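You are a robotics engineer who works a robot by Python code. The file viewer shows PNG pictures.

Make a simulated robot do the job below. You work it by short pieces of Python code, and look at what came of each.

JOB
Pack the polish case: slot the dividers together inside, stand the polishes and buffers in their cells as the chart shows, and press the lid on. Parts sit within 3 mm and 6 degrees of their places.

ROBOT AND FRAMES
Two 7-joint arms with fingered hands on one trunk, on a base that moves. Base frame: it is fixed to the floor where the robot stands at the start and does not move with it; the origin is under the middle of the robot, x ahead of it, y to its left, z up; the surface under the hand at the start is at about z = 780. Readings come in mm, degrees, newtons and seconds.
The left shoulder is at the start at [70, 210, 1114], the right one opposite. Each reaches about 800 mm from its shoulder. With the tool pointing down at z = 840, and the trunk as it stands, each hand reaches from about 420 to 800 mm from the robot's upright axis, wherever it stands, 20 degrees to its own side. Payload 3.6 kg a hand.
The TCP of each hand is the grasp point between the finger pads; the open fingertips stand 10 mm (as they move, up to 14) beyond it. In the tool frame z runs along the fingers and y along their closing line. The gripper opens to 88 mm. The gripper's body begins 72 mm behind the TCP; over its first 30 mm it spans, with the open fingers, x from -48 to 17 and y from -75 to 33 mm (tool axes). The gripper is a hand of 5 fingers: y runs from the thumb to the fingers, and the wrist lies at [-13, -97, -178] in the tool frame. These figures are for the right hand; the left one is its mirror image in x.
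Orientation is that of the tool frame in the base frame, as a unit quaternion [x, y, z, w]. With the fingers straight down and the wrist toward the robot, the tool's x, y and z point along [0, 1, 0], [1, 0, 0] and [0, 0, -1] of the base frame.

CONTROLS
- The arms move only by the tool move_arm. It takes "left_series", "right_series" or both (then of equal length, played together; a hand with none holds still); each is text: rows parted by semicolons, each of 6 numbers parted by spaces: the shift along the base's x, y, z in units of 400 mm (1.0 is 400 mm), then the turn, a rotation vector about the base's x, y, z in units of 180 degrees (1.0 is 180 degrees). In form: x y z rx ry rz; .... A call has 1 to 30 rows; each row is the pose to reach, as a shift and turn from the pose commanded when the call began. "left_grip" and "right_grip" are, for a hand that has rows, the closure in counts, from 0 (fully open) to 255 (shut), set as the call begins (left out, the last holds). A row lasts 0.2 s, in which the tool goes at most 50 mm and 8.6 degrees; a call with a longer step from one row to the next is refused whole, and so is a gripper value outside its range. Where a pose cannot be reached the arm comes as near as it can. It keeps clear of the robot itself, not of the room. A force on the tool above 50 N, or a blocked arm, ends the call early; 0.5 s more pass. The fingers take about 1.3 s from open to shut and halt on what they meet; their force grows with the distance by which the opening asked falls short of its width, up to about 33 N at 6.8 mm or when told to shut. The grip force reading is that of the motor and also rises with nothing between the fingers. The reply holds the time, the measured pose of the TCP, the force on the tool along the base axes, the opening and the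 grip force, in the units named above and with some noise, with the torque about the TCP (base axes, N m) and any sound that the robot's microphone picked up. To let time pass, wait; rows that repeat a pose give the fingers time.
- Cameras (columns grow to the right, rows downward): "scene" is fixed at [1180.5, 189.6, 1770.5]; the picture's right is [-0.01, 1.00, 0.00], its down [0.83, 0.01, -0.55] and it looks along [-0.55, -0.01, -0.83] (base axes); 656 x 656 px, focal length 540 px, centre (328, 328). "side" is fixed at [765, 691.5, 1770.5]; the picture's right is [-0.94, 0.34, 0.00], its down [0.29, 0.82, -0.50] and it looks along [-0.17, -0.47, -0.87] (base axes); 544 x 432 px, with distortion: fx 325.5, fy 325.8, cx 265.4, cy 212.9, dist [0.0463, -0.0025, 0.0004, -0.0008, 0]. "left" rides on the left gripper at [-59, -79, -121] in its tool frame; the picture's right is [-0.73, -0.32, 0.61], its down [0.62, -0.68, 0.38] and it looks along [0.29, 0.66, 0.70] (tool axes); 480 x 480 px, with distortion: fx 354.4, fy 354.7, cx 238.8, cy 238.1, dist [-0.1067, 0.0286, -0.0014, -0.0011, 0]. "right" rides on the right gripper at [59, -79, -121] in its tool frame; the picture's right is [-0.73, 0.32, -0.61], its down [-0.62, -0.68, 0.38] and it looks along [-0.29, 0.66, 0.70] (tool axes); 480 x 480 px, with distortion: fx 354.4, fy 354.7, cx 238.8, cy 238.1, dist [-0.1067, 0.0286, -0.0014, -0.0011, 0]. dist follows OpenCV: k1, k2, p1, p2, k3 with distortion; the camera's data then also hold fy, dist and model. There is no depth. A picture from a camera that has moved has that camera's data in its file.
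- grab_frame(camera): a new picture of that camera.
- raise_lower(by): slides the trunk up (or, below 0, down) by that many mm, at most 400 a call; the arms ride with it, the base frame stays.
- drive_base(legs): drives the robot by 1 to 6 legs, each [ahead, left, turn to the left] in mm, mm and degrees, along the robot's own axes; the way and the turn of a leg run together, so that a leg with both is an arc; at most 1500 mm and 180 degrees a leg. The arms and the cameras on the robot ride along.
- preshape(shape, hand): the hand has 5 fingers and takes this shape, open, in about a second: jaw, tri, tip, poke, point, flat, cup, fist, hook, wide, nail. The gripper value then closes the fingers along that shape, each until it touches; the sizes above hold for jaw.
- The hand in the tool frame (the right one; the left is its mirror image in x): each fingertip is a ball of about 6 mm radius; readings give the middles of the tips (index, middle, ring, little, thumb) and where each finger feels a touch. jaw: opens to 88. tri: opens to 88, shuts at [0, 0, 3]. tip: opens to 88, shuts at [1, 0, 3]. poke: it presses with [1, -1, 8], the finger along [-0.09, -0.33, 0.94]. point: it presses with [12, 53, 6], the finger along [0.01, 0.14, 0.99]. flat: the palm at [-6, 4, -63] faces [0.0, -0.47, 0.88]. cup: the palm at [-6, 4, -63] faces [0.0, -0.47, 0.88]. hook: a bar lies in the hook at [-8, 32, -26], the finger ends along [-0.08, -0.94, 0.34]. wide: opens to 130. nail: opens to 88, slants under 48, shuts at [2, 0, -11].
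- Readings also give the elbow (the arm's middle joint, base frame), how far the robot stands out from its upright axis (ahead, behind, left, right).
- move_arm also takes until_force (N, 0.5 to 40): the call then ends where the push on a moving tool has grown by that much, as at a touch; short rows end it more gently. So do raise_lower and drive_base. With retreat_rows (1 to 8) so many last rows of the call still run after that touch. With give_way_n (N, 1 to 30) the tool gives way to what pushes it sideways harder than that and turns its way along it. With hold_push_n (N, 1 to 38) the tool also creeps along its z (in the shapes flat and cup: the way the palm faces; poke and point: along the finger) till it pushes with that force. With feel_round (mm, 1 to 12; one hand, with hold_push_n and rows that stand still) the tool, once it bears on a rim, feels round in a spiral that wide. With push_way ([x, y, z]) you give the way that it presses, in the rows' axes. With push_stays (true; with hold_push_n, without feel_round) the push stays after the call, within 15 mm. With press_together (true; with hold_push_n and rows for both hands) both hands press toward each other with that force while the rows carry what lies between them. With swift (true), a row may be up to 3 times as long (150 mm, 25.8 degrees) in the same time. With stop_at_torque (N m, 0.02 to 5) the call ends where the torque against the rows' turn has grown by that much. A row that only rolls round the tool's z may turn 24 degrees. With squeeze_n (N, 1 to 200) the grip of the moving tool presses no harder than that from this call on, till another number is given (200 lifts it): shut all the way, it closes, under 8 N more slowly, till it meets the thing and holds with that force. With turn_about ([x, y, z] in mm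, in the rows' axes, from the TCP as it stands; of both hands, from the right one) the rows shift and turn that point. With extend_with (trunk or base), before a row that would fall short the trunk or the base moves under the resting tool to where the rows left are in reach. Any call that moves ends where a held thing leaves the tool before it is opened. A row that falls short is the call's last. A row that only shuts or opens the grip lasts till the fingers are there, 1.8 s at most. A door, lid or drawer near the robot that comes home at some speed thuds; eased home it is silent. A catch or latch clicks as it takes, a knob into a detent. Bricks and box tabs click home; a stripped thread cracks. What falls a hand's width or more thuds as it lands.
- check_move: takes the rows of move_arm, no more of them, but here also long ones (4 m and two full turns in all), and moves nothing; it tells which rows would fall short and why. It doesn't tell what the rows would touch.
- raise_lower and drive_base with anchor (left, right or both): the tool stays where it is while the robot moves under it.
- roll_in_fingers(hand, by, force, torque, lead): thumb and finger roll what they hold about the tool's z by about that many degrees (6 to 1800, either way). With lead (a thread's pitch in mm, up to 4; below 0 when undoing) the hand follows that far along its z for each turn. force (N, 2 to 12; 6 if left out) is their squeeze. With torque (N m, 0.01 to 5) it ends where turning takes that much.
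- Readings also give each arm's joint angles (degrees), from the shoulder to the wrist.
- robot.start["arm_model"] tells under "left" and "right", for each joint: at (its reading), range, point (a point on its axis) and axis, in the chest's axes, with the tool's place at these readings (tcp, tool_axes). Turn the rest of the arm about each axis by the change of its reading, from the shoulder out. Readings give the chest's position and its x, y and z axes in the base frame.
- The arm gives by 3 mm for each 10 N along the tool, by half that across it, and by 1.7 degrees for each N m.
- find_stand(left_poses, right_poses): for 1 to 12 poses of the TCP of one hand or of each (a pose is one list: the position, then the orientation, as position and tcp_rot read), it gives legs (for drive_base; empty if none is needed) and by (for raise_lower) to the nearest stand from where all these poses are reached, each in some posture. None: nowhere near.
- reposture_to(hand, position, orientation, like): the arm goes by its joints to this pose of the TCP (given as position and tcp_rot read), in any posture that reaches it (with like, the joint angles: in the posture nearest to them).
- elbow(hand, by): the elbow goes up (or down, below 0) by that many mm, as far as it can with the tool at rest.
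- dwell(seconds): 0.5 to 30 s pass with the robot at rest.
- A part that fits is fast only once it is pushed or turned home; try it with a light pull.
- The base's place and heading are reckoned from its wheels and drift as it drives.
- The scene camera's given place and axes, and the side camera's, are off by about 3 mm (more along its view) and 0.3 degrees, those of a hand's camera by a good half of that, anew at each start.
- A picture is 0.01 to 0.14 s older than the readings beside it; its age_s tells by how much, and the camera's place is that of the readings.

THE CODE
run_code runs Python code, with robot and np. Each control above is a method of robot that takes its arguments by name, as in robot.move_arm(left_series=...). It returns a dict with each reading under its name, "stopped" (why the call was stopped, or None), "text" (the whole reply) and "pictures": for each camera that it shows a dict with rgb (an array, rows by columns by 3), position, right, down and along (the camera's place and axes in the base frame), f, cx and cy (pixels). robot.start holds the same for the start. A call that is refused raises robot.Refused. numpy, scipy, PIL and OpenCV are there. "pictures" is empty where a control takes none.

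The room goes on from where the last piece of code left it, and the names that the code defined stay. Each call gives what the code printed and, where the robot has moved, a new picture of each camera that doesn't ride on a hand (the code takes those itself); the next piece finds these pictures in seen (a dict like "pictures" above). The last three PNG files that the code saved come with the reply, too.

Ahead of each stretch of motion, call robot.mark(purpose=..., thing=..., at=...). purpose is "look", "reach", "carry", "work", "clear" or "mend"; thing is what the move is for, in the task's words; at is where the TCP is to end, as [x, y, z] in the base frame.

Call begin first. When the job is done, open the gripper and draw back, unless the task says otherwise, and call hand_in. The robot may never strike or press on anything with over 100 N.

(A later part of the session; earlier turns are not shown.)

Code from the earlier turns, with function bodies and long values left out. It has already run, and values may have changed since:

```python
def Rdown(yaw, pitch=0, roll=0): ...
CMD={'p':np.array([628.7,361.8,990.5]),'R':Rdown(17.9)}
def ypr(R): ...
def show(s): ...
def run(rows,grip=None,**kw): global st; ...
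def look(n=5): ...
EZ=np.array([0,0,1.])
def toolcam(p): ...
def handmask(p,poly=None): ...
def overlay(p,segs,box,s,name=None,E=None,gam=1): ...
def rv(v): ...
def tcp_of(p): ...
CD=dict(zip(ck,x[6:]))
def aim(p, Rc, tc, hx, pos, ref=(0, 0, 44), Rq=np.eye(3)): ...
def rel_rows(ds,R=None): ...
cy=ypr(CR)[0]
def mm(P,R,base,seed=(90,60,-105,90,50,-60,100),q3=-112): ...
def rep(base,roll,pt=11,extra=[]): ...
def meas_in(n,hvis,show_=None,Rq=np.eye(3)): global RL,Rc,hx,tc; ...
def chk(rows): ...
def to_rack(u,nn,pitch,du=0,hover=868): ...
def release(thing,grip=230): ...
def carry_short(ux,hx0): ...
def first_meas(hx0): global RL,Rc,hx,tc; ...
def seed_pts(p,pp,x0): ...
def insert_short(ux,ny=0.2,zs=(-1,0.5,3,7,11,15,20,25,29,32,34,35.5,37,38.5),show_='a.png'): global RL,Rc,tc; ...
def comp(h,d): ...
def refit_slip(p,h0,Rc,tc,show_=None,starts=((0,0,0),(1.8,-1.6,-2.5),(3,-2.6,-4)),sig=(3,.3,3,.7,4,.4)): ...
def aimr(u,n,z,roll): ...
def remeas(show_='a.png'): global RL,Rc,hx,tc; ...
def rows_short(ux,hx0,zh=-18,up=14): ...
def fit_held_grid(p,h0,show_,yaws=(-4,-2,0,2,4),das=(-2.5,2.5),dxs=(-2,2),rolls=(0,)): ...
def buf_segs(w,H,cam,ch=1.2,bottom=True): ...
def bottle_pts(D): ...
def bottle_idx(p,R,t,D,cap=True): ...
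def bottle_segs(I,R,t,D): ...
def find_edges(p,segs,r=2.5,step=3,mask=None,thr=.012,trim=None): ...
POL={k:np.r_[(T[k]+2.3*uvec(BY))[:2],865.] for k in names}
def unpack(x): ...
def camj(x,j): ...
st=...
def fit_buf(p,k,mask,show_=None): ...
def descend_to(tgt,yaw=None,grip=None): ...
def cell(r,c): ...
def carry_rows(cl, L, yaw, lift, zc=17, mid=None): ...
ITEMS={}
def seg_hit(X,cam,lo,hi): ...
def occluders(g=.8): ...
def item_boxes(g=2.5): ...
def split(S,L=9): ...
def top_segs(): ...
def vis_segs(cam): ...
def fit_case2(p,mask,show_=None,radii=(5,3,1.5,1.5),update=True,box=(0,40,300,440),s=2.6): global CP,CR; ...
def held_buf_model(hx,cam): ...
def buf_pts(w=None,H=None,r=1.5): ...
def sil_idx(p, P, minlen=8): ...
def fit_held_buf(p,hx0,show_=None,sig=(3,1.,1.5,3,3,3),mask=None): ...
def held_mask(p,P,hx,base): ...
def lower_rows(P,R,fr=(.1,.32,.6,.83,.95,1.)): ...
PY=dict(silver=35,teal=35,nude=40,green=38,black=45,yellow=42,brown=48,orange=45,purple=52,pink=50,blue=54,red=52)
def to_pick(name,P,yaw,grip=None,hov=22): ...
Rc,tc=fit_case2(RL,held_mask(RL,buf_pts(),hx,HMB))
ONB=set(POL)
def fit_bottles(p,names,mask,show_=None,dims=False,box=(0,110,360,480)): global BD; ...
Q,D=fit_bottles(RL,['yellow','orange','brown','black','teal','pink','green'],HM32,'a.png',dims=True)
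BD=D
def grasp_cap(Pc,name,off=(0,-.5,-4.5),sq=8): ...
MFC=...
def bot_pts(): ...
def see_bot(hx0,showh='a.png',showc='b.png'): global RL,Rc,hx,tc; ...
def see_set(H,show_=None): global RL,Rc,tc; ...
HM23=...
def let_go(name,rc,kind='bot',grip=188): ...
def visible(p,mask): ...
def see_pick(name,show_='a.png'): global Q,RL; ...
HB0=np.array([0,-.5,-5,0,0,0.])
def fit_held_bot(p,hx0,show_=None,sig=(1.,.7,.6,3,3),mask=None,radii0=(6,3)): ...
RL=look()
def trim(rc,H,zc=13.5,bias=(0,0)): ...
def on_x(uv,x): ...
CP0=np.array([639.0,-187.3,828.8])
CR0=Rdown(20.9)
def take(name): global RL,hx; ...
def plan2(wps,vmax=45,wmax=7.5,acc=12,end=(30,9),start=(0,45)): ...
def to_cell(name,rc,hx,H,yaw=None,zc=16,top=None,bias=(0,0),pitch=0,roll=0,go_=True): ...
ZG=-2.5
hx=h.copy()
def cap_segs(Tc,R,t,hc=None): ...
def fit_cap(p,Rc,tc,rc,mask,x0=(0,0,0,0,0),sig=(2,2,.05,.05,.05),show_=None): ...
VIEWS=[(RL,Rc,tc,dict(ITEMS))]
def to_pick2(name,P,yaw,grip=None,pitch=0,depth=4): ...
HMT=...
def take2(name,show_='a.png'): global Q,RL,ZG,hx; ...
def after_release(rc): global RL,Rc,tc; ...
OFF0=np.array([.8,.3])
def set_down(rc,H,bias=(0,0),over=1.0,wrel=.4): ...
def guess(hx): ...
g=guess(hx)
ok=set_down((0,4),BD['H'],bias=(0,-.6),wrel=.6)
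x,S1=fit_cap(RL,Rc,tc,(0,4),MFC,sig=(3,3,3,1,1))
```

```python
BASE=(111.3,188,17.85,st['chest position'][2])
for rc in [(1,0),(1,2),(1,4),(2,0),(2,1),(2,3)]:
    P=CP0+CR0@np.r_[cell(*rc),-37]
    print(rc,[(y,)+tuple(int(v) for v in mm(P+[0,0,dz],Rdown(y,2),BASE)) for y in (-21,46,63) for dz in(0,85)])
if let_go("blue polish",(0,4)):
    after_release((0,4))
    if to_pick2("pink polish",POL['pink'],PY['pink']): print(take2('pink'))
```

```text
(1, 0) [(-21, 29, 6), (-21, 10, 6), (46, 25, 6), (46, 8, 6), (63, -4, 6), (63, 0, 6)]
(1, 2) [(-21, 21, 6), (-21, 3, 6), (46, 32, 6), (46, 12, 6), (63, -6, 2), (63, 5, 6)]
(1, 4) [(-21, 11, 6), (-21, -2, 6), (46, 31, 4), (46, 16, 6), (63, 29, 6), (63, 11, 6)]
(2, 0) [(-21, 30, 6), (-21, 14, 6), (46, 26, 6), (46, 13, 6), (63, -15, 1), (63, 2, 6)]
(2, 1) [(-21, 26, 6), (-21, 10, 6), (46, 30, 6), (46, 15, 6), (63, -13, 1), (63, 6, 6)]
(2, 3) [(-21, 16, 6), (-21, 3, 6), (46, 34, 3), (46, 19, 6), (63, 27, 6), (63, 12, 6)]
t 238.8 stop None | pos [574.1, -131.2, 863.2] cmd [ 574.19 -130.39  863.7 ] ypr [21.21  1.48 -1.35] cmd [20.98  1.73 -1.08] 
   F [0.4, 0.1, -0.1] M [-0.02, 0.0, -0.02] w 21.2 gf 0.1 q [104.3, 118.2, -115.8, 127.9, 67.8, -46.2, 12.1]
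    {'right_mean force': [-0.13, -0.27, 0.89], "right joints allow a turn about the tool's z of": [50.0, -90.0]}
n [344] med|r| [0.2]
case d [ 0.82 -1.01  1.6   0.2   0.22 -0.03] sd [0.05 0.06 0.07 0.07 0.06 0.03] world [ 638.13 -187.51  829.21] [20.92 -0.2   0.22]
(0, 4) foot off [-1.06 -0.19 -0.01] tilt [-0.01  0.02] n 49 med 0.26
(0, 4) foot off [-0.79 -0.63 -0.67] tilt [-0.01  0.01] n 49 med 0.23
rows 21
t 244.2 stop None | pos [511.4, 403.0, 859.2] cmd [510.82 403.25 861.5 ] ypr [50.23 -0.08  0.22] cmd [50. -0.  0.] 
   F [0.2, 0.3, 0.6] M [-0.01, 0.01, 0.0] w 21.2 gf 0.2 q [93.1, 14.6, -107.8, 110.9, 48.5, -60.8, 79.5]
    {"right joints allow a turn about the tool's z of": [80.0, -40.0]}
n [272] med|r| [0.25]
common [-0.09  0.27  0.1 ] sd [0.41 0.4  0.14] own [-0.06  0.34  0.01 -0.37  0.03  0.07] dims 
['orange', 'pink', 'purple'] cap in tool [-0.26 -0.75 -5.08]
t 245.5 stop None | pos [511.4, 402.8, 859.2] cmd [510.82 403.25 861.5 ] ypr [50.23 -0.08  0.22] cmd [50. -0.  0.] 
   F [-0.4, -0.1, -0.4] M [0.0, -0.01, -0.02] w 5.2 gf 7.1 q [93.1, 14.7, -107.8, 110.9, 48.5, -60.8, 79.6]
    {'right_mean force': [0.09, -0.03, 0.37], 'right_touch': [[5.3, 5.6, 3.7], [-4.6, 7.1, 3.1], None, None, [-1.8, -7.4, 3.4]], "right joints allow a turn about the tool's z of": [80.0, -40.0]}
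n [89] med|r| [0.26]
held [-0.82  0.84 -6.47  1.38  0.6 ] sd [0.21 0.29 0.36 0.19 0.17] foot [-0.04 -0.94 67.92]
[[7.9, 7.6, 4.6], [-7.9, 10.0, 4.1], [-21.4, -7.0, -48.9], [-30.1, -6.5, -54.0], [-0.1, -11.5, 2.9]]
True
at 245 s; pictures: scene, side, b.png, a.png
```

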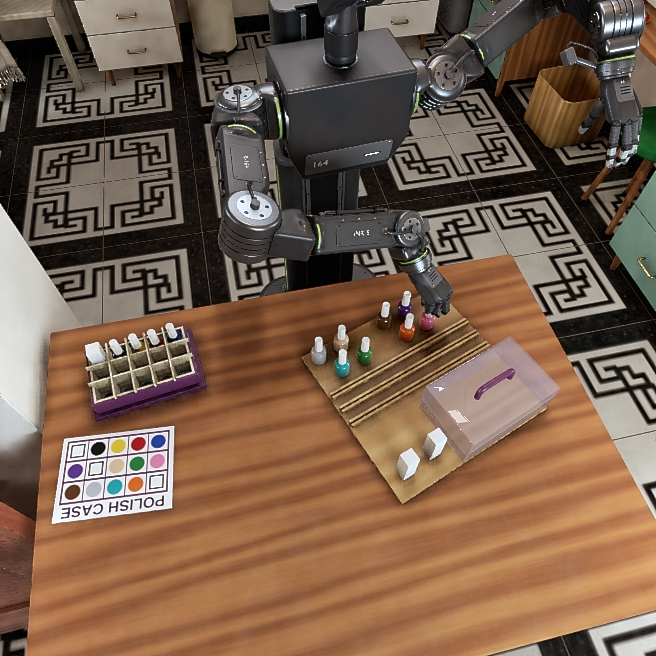

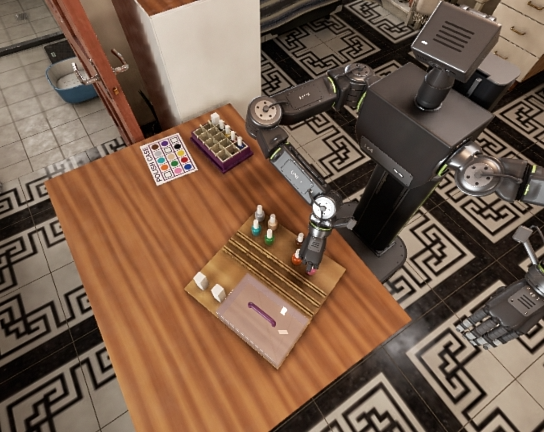

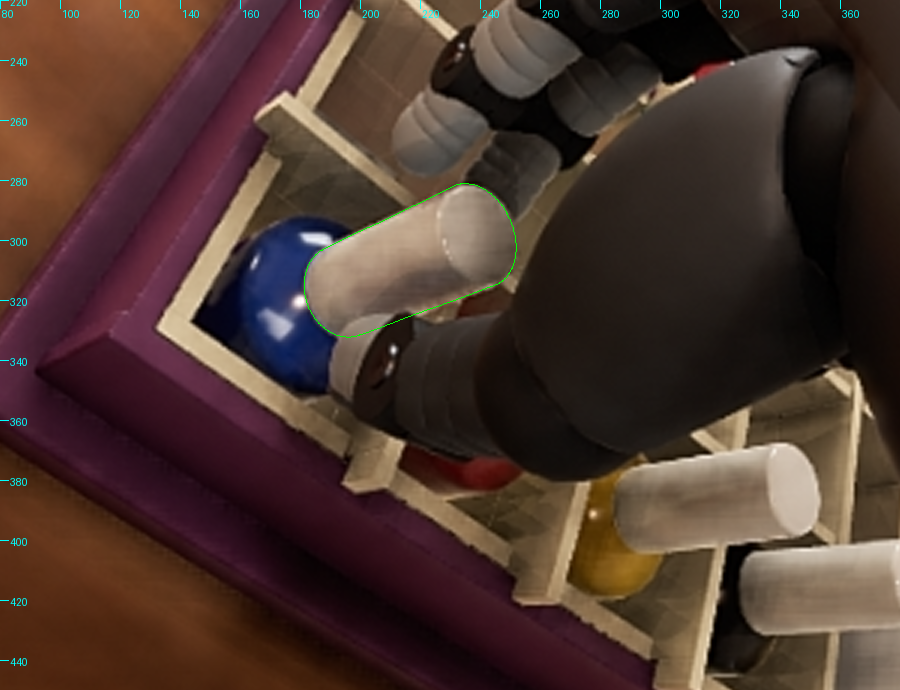

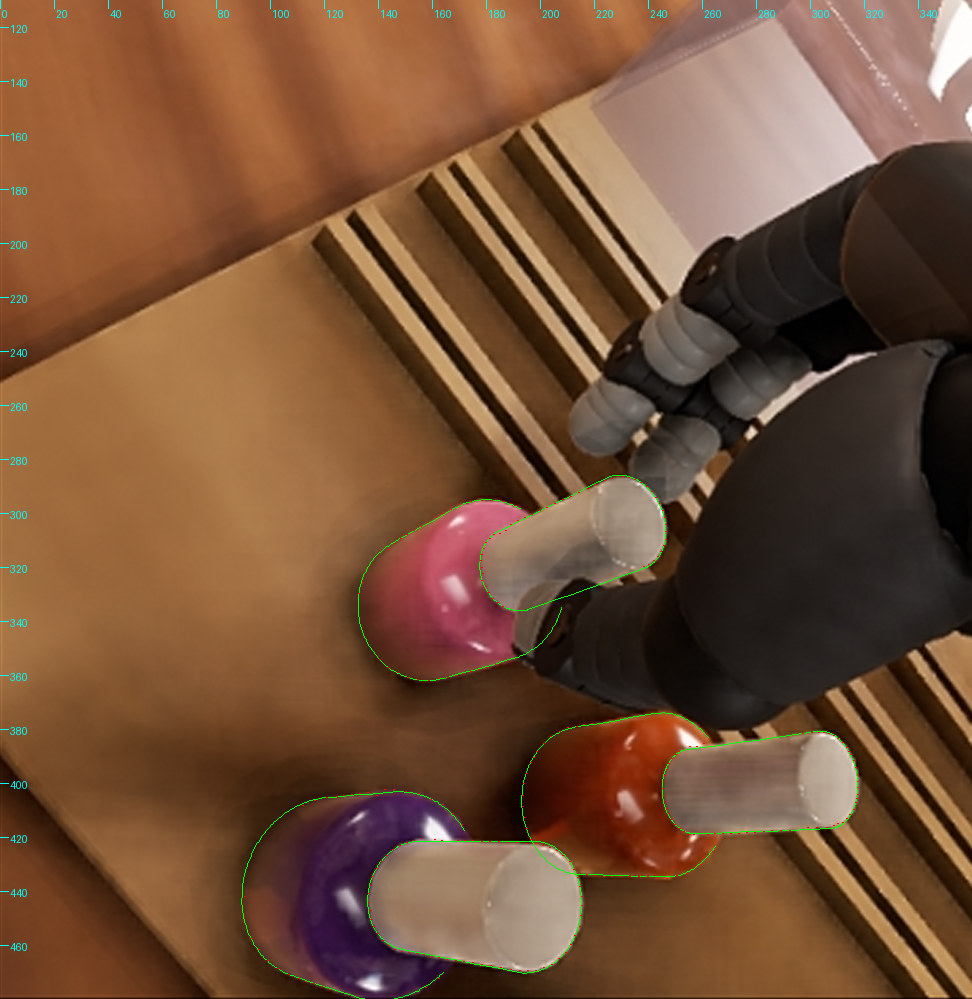

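```python
CMD['p']=CMD['p']-EZ*1.7   # bookkeeping: the commanded pose lay below the reading after the last touch
_sd=set_down
def set_down(*a,**k):
    ok=_sd(*a,**k)
    if st['stopped']: CMD['p']=CMD['p']-EZ*1.5
    return ok
def carry_bot(name,rc,yaw,bias=(0,0)):
    g=guess(hx)
    if to_cell(name+" polish",rc,g,BD['H'],yaw=yaw,pitch=g[3],roll=-g[4],bias=np.array(bias)-OFF0*.5):
        see_bot(hx); VIEWS.append((RL,Rc,tc,dict(ITEMS))); print(cell(*rc))
def guess(hx): 
    g=hx.copy(); g[3]=.5*(hx[3]+.8)+.5*2.2; g[4]=.8*hx[4]; return g
carry_bot('pink',(1,4),cy+24,bias=(0,-.7))
```

```text
rows 21
t 251.0 stop None | pos [611.1, -118.5, 914.7] cmd [ 610.28 -116.86  912.71] ypr [44.83  2.22 -0.57] cmd [44.94  2.19 -0.48] 
   F [0.2, 0.1, -1.4] M [0.0, 0.04, 0.01] w 6.0 gf 8.1 q [107.8, 109.0, -108.8, 115.4, 98.8, -54.0, -24.7]
    {'right_touch': [[4.8, 4.2, 3.3], [-6.0, 7.3, 3.3], None, None, [0.2, -7.2, 3.2]], "right joints allow a turn about the tool's z of": [70.0, -50.0]}
n [88] med|r| [0.22]
held [-1.58  0.72 -6.27  0.7   1.48] sd [0.21 0.3  0.37 0.18 0.15] foot [ 0.34 -0.19 68.12]
n [536] med|r| [0.19]
case d [ 0.88  1.4   1.73 -0.03 -0.06 -0.12] sd [0.03 0.05 0.1  0.09 0.06 0.02] world [ 639.13 -186.19  827.48] [21.04  0.03 -0.06]
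part in case [ 75.74  -0.35 -17.54] rot [ -1.14   1.39 -24.14]
[76.  0.]
at 251 s; pictures: scene, side, a.png, b.png
```

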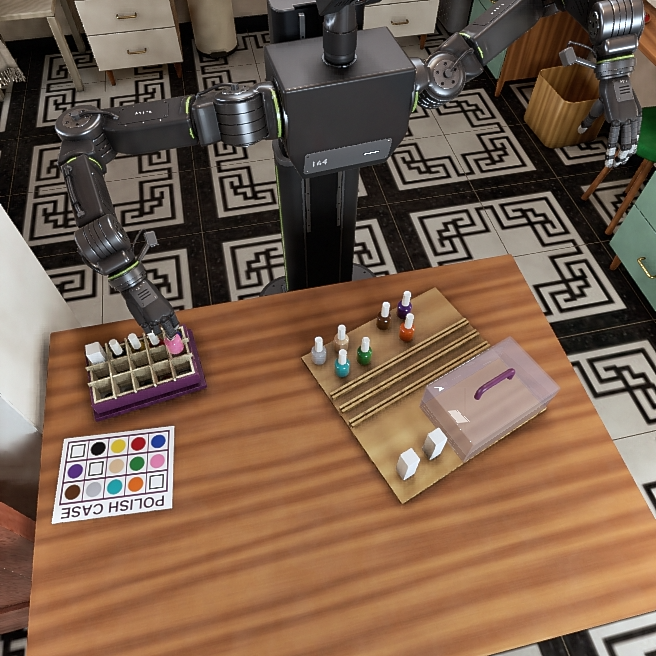

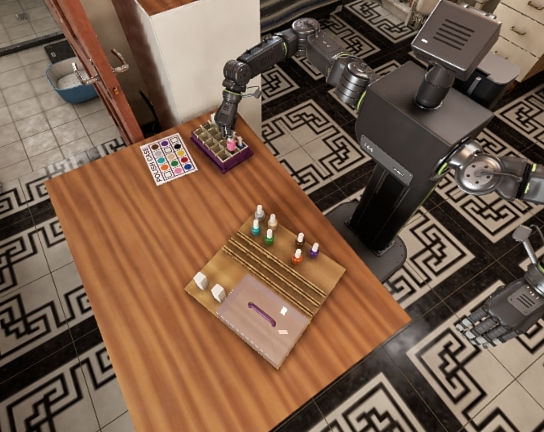

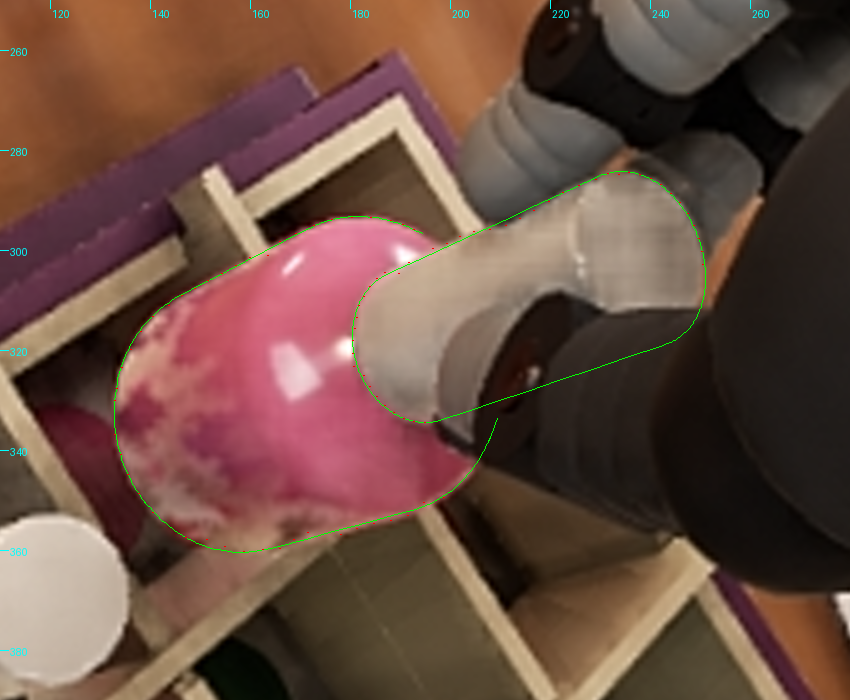

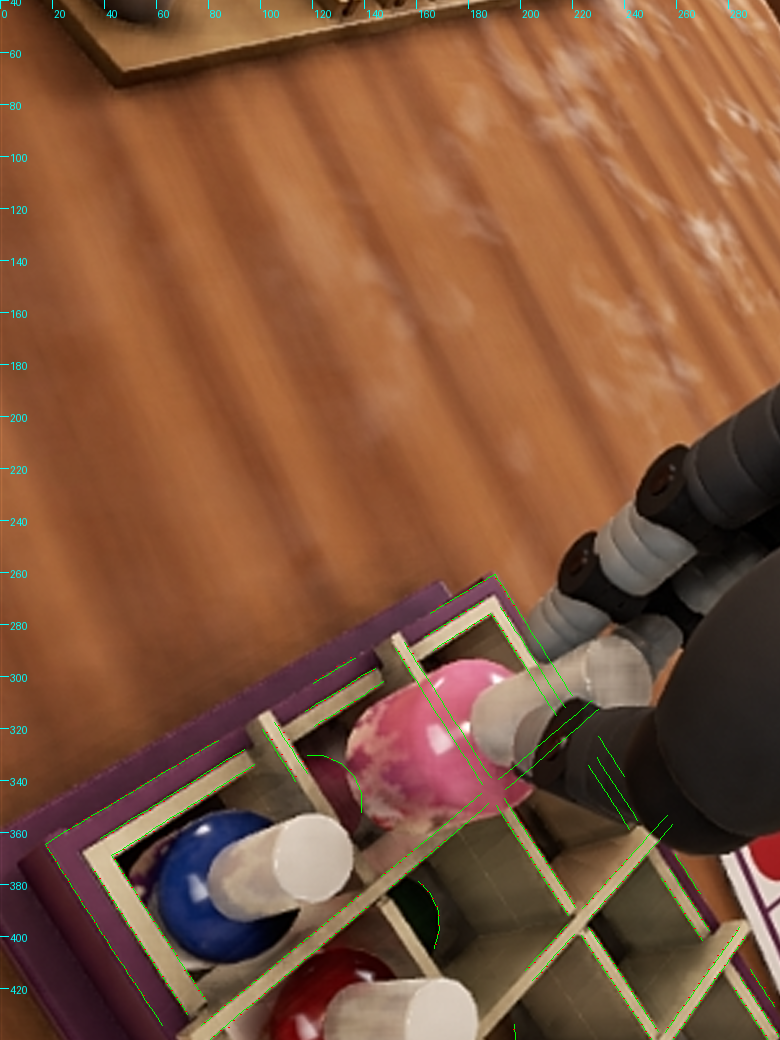

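```python
def put(rc,bias=(0,0),wrel=.65):
    ok=set_down(rc,BD['H'],bias=np.array(bias)+[0,-.3],wrel=wrel); pp=see_set(BD['H']); VIEWS.append((RL,Rc,tc,dict(ITEMS)))
    x,S=fit_cap(RL,Rc,tc,rc,MFC,sig=(3,3,.05,1,1)); x,S1=fit_cap(RL,Rc,tc,rc,MFC,sig=(3,3,3,1,1))
    overlay(toolcam(RL),S1,(60,220,380,470),3,'a.png'); print(ok); return ok,x
put((1,4),bias=(0,-.5))
```

```text
rel-abs [1.84 1.27 1.71]
expected now at entry [-0.7  -1.22]
t 254.6 stop stopped in row 15 (right hand): the force on the tool changed by as much as was asked; the commanded pose now lies on the row's line, as far along as the tool got | pos [610.7, -116.3, 865.3] cmd [ 610.7 -116.3  865.3] ypr [44.94  0.91 -1.61] cmd [44.94  0.91 -1.61] 
   F [-0.2, -0.6, 1.2] M [-0.03, -0.01, 0.01] w 6.1 gf 7.6 q [102.1, 107.1, -112.8, 114.9, 95.7, -45.2, -25.1]
    {'right_touch': [[4.2, 3.9, 3.6], [-6.5, 5.6, 2.8], None, None, [0.0, -7.1, 2.9]], "right joints allow a turn about the tool's z of": [80.0, -70.0], 'stopped in row 15 (right hand)': "the force on the tool changed by as much as was asked; the commanded pose now lies on the row's line, as far along as the tool got"}
went down 47.41436712952452 of 52.25558776060711
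n [454] med|r| [0.18]
case d [-0.92 -0.45 -1.54 -0.24 -0.18  0.08] sd [0.03 0.05 0.07 0.09 0.07 0.02] world [ 639.04 -187.21  829.01] [20.97  0.24 -0.18]
part in case [76.29 -0.45 31.21] rot [ -0.07   0.1  -24.13]
(1, 4) foot off [ 1.04  0.11 -0.  ] tilt [1.62 1.27] n 44 med 0.24
(1, 4) foot off [ 1.11 -0.29 -2.58] tilt [-0.08  0.95] n 41 med 0.19
True
at 255 s; pictures: scene, side, a.png
```

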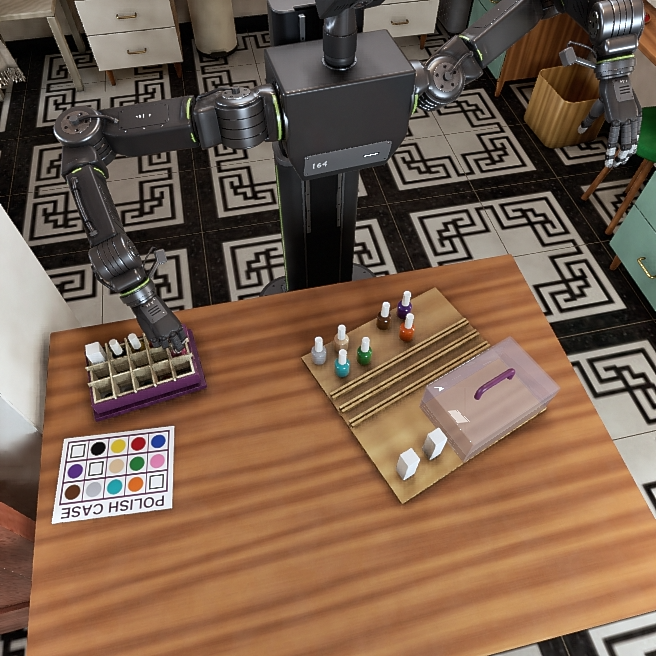

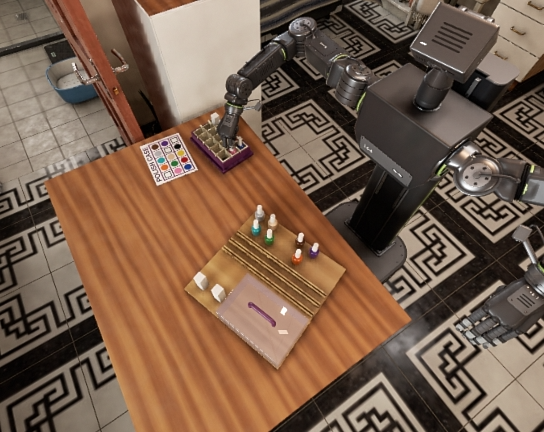

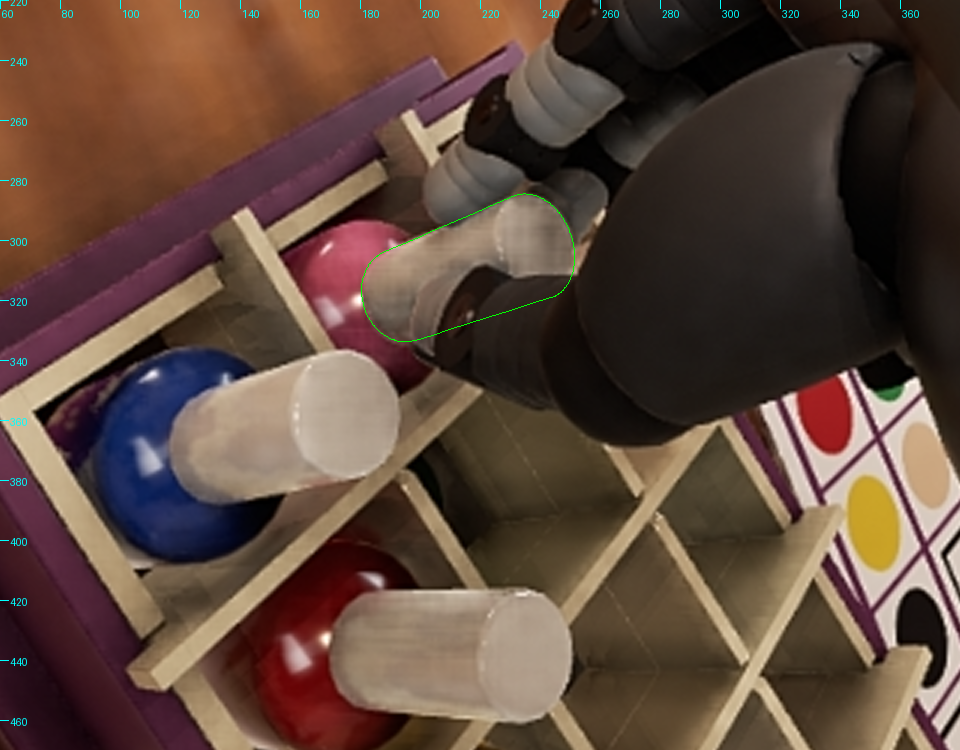

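```python
if let_go("pink polish",(1,4)):
    after_release((1,4))
    if to_pick2("purple polish",POL['purple'],50): print(take2('purple'))
```

```text
t 256.4 stop None | pos [610.3, -116.4, 864.8] cmd [ 609.85 -115.46  863.8 ] ypr [44.94  0.91 -1.61] cmd [44.97  0.79 -1.59] 
   F [-0.4, -0.4, 1.1] M [0.0, 0.01, 0.0] w 22.4 gf 0.1 q [102.1, 107.2, -112.9, 115.0, 95.7, -45.1, -25.1]
    {'right_mean force': [0.26, 0.04, 0.61], "right joints allow a turn about the tool's z of": [80.0, -70.0]}
n [471] med|r| [0.21]
case d [-0.2   0.05  0.71 -0.28 -0.08 -0.04] sd [0.03 0.05 0.07 0.09 0.06 0.02] world [ 639.16 -187.38  828.3 ] [21.01  0.28 -0.08]
(1, 4) foot off [ 0.08  1.11 -0.01] tilt [0.01 0.01] n 48 med 0.36
(1, 4) foot off [ 0.25  0.02 -1.53] tilt [0.   0.01] n 47 med 0.24
rows 20
t 261.7 stop None | pos [481.7, 351.9, 863.8] cmd [482.25 355.   861.5 ] ypr [50.23 -0.28 -0.22] cmd [50. -0.  0.] 
   F [-0.3, 0.4, -0.8] M [-0.01, -0.05, 0.01] w 22.4 gf 0.1 q [89.9, 22.7, -105.4, 124.7, 43.3, -68.4, 82.0]
    {"right joints allow a turn about the tool's z of": [110.0, -50.0]}
n [263] med|r| [0.25]
common [-1.22  1.88  0.65] sd [0.43 0.4  0.17] own [ 0.2  -0.05 -0.35  0.83 -0.01 -0.55] dims 
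['brown', 'green', 'purple'] cap in tool [ 1.66  2.57 -1.37]
t 262.5 stop None | pos [482.0, 355.6, 863.8] cmd [482.64 357.56 861.49] ypr [50.23 -0.28 -0.22] cmd [50. -0.  0.] 
   F [-0.5, 0.2, 0.6] M [-0.01, 0.01, 0.01] w 7.5 gf 1.5 q [89.8, 22.2, -105.3, 124.0, 43.5, -68.4, 81.9]
    {'right_touch': [[4.7, 6.6, 3.1], [-4.2, 6.0, 3.7], None, None, [1.0, -6.3, 3.0]], "right joints allow a turn about the tool's z of": [100.0, -50.0]}
n [91] med|r| [0.26]
held [ 0.69  1.22 -1.87  1.03  0.08] sd [0.2  0.29 0.37 0.2  0.15] foot [ 0.8  -0.11 72.53]
[[7.6, 10.3, 2.8], [-7.4, 10.2, 4.3], [-20.4, -6.5, -46.7], [-30.9, -7.3, -52.0], [-0.1, -12.7, 3.9]]
True
at 262 s; pictures: scene, side, b.png, a.png
```

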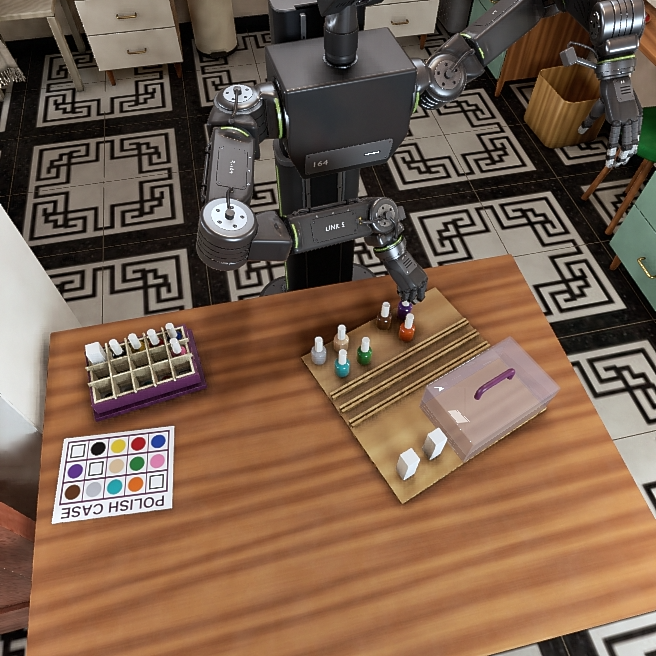

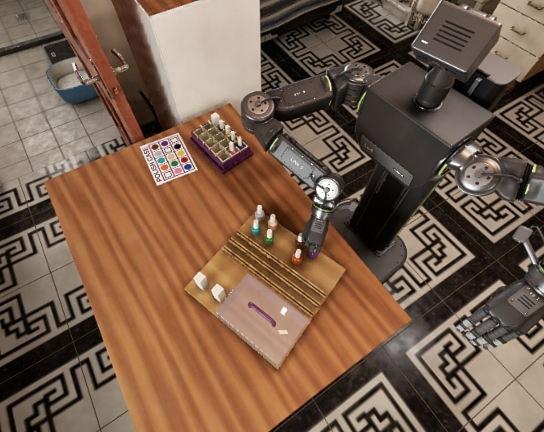

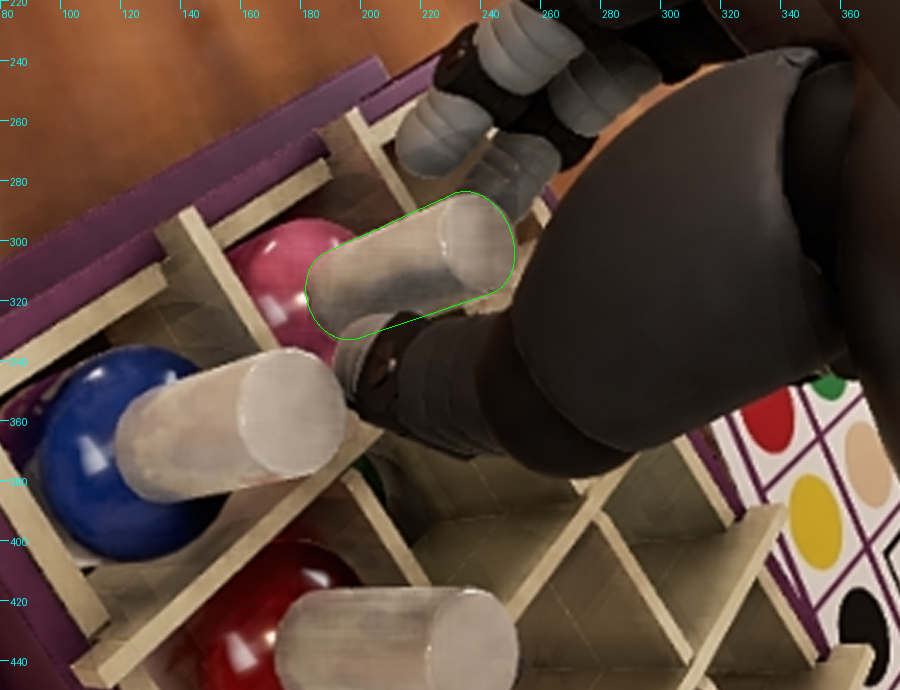

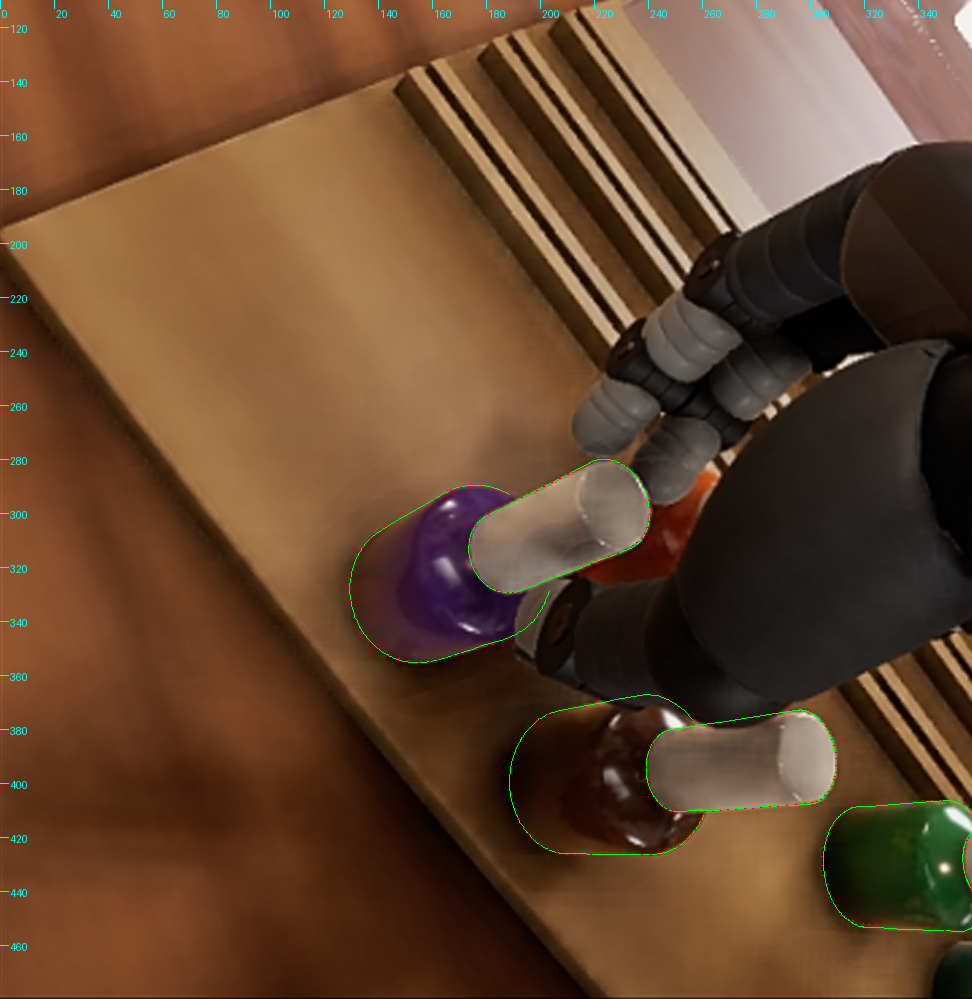

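```python
st=robot.dwell(seconds=.5); show(st)
CMD['p']=CMD['p']+EZ*1.3
def take2(name,show_='a.png'):
    global RL,Q,hx,ZG
    RL=look(); names=sorted(set(visible(RL,HM23))|{name})
    Q,_=fit_bottles(RL,names,HMT,show_)
    t,R=tcp_of(RL); v=R.T@(Q[name]-t); print(names,'cap in tool',v)
    if np.abs(v-[0,0,-4]).max()>4: return False
    e=v-[0,-.2,-4]; e[2]*=abs(e[2])>1.5; e[:2]*=np.linalg.norm(e[:2])>1.1; d=R@e*.7
    run(rel_rows([d]*(5 if e.any() else 1)),grip=255,squeeze_n=8)
    ZG=v[2]-.7*e[2]; RL=look(); hx=fit_held_bot(RL,HB0); print(st['right_fingertips'])
    tch=st.get('right_touch',[None]*5)
    ok=all(tch[i] is not None for i in(0,1,4)) and np.abs(hx[3:5]).max()<5 and st['right_grasp_force']>4
    if ok: ONB.discard(name)
    return ok
def set_down(*a,**k):
    ok=_sd(*a,**k)
    if st['stopped']: CMD['p']=CMD['p']-EZ*.5
    return ok
if st['right_grasp_force']>4:
    RL=look(); hx=fit_held_bot(RL,HB0)
    carry_bot('purple',(1,0),cy-38)
```

```text
t 263.0 stop None | pos [481.8, 355.8, 863.9] cmd [482.64 357.56 861.49] ypr [50.38 -0.14 -0.29] cmd [50. -0.  0.] 
   F [0.3, 0.6, -0.4] M [-0.02, 0.0, 0.02] w 8.5 gf 6.0 q [89.8, 22.2, -105.3, 124.1, 43.5, -68.5, 82.0]
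    {'right_mean force': [-0.19, -0.16, 0.32], 'right_touch': [[4.8, 6.7, 3.3], [-4.9, 5.8, 2.8], None, None, [1.3, -6.0, 2.8]]}
n [92] med|r| [0.3]
held [ 1.01  1.81 -2.31  1.79  0.15] sd [0.19 0.3  0.37 0.21 0.15] foot [ 1.2  -0.51 72.07]
rows 24
t 269.0 stop None | pos [664.7, -261.3, 916.5] cmd [ 664.18 -259.19  916.84] ypr [-16.92   2.18  -0.33] cmd [-17.06   2.39  -0.12] 
   F [-0.5, -0.5, -1.0] M [-0.02, 0.03, 0.03] w 6.2 gf 8.1 q [104.4, 107.7, -104.7, 105.8, 61.1, -58.5, 40.3]
    {'right_touch': [[6.0, 7.6, 2.6], [-3.9, 5.8, 4.4], None, None, [-0.2, -5.8, 3.6]], "right joints allow a turn about the tool's z of": [40.0, -90.0]}
n [101] med|r| [0.26]
held [ 1.52  1.82 -2.11  2.95  0.6 ] sd [0.19 0.29 0.36 0.18 0.13] foot [ 2.3  -2.01 72.2 ]
n [600] med|r| [0.29]
case d [-1.39  0.42 -0.92  0.46 -0.34  0.25] sd [0.03 0.03 0.12 0.07 0.06 0.03] world [ 640.05 -188.53  829.22] [20.76 -0.46 -0.34]
part in case [-75.89  -0.81 -15.15] rot [ 0.24  1.11 37.68]
[-76.   0.]
at 269 s; pictures: scene, side, a.png, b.png
```

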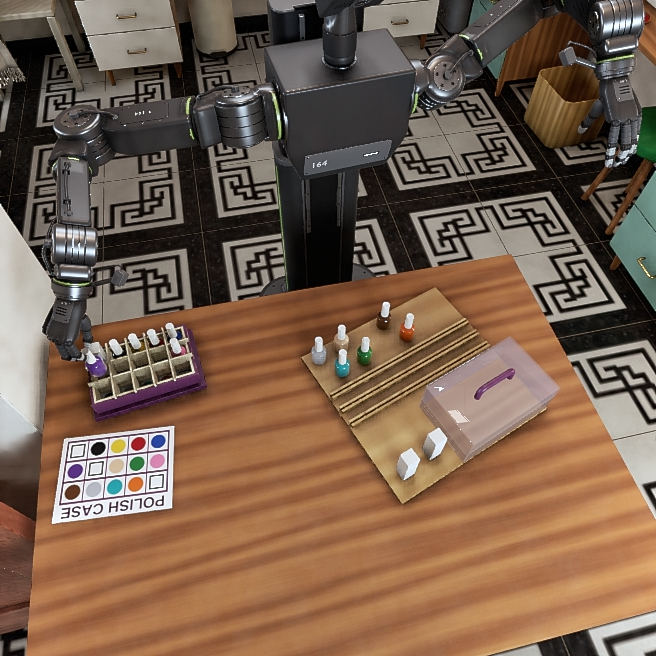

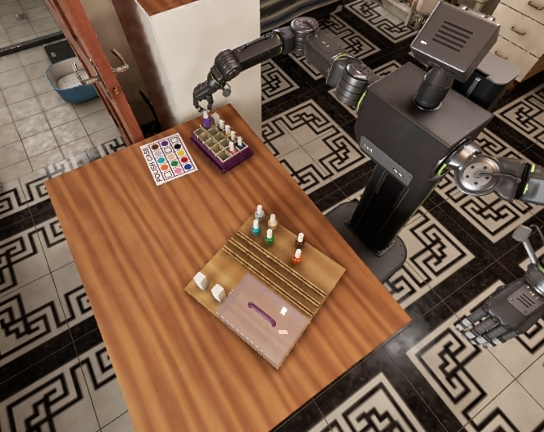

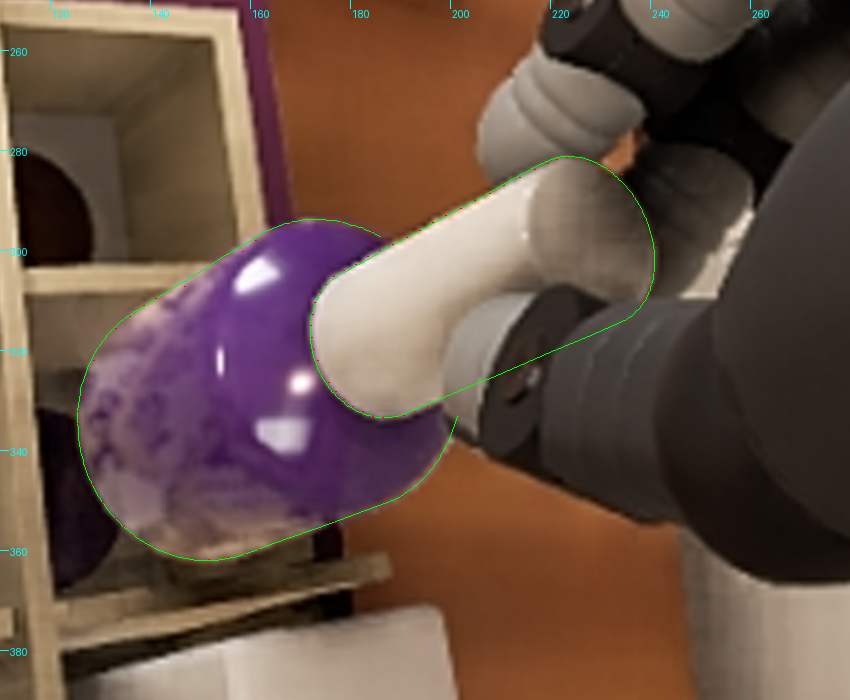

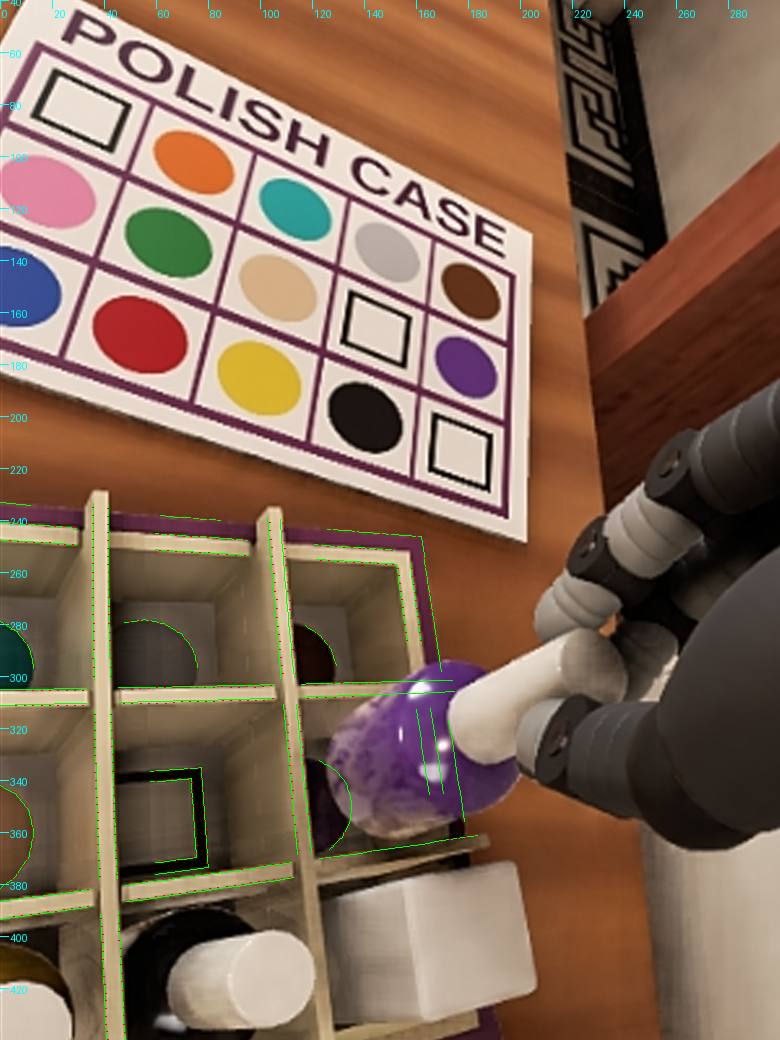

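```python
put((1,0),bias=(0,.2))
```

```text
rel-abs [ 1.33  0.7  -0.65]
expected now at entry [-0.77 -0.75]
t 272.2 stop None | pos [665.3, -259.4, 868.4] cmd [ 664.21 -258.62  866.96] ypr [-16.9    3.03  -1.11] cmd [-17.     2.97  -1.07] 
   F [0.1, -0.3, 1.6] M [-0.03, 0.03, -0.02] w 6.3 gf 8.1 q [100.7, 106.5, -111.3, 105.3, 54.3, -49.9, 47.6]
    {'right_touch': [[5.6, 7.4, 2.3], [-4.2, 5.6, 5.8], None, None, [-0.5, -6.4, 3.1]], "right joints allow a turn about the tool's z of": [40.0, -100.0]}
went down 49.87564290876571 of 49.87564290876571
n [611] med|r| [0.17]
case d [ 0.69 -0.35 -0.12  0.56 -0.46 -0.07] sd [0.03 0.02 0.07 0.04 0.04 0.02] world [ 639.47 -188.01  829.34] [20.82 -0.56 -0.46]
part in case [-75.     0.72  32.78] rot [-0.32 -0.   37.63]
(1, 0) foot off [ 1.21  2.72 -0.  ] tilt [-1.78  1.15] n 54 med 0.26
(1, 0) foot off [ 1.49  2.6  -1.96] tilt [-2.27 -0.14] n 53 med 0.23
True
at 272 s; pictures: scene, side, a.png
```

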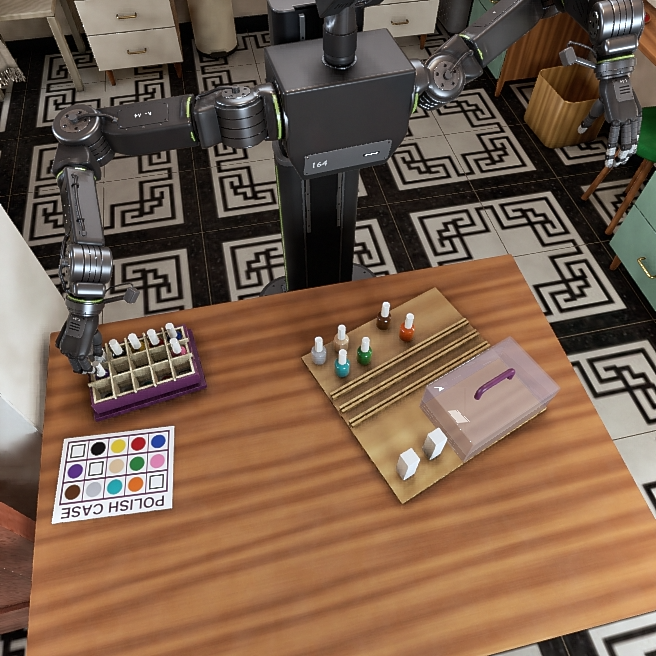

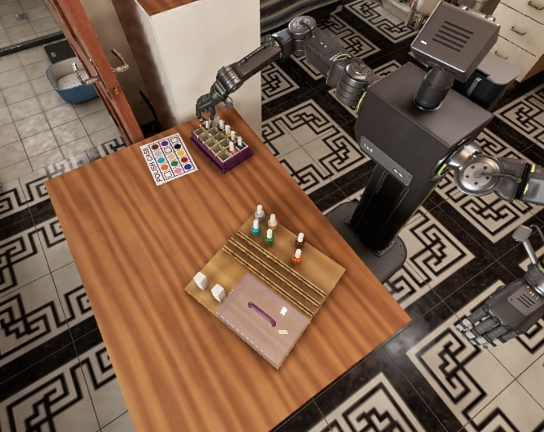

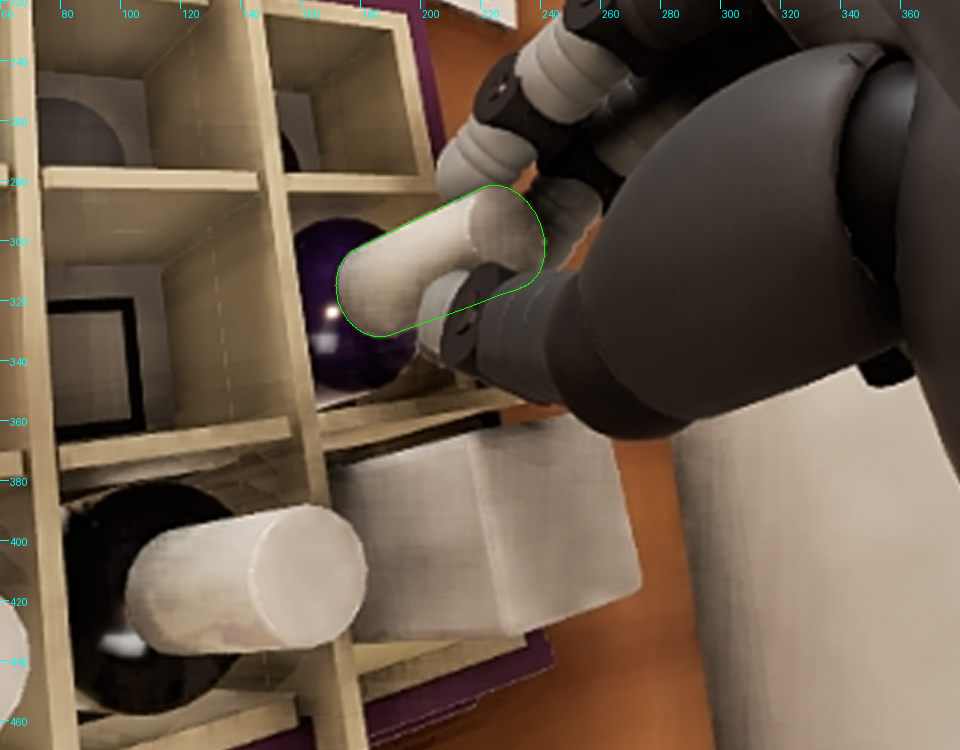

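```python
def after_release(rc):
    global RL,Rc,tc
    RL=look(); Rc,tc=fit_case2(RL,HM23); VIEWS.append((RL,Rc,tc,dict(ITEMS)))
    x,S=fit_cap(RL,Rc,tc,rc,HMT,sig=(3,3,.05,.05,.05)); x2,S=fit_cap(RL,Rc,tc,rc,HMT,x0=x,sig=(3,3,3,.05,.05))
    overlay(toolcam(RL),S,(80,220,380,450),3,'b.png'); return np.linalg.norm(x[:2]+x2[:2])/2
if let_go("purple polish",(1,0)):
    e=after_release((1,0)); print(e)
    if e<2.6 and to_pick2("green polish",POL['green'],40): print(take2('green'))
```

```text
t 273.9 stop None | pos [662.9, -259.0, 867.6] cmd [ 664.21 -258.62  866.96] ypr [-16.9    3.03  -1.11] cmd [-17.     2.97  -1.07] 
   F [-0.6, 0.3, -0.3] M [0.01, 0.01, 0.02] w 21.6 gf 0.0 q [100.6, 106.4, -111.5, 105.2, 54.2, -49.7, 47.8]
    {'right_mean force': [0.16, -0.32, 0.68], "right joints allow a turn about the tool's z of": [40.0, -100.0]}
n [657] med|r| [0.18]
case d [-0.87  0.24  0.01  0.51 -0.49  0.04] sd [0.03 0.02 0.07 0.04 0.04 0.02] world [ 640.   -188.74  829.33] [20.78 -0.51 -0.49]
(1, 0) foot off [ 0.01  1.83 -0.01] tilt [-0.02  0.02] n 60 med 0.34
(1, 0) foot off [ 0.62  1.65 -0.77] tilt [-0.03  0.01] n 59 med 0.3
1.7683873203878502
rows 20
t 279.0 stop None | pos [598.6, 262.3, 860.0] cmd [599.8  263.26 861.5 ] ypr [40.1  -0.21 -0.1 ] cmd [40. -0.  0.] 
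   F [-0.5, 0.5, 0.2] M [0.01, 0.03, -0.04] w 21.6 gf 0.0 q [95.1, 41.9, -110.8, 119.9, 47.8, -56.3, 72.2]
    {"right joints allow a turn about the tool's z of": [130.0, -30.0]}
n [358] med|r| [0.25]
common [-0.62  1.11 -1.19] sd [0.35 0.35 0.13] own [-0.22  0.14  0.09  0.21  0.24 -0.71 -0.19  0.49] dims 
['green', 'nude', 'orange', 'teal'] cap in tool [ 1.48  2.8  -4.65]
t 280.7 stop None | pos [601.1, 263.1, 859.8] cmd [600.74 265.41 861.49] ypr [40.1  -0.21 -0.1 ] cmd [40. -0.  0.] 
   F [-0.3, -1.0, -0.1] M [-0.01, -0.01, -0.01] w 5.1 gf 6.2 q [95.1, 41.5, -110.6, 119.4, 48.1, -56.2, 72.0]
    {'right_mean force': [0.04, -0.02, 0.4], 'right_touch': [[5.4, 6.2, 4.0], [-3.5, 4.3, 3.0], None, None, [-0.1, -7.9, 2.3]], "right joints allow a turn about the tool's z of": [130.0, -30.0]}
n [84] med|r| [0.26]
held [ 1.11  0.57 -4.75  0.99 -0.1 ] sd [0.2  0.3  0.36 0.24 0.18] foot [ 0.98 -0.7  69.66]
[[7.8, 7.6, 4.1], [-7.1, 8.7, 2.5], [-21.0, -6.2, -52.0], [-29.4, -6.5, -56.3], [-1.3, -12.0, 3.8]]
True
at 281 s; pictures: scene, side, b.png, a.png
```

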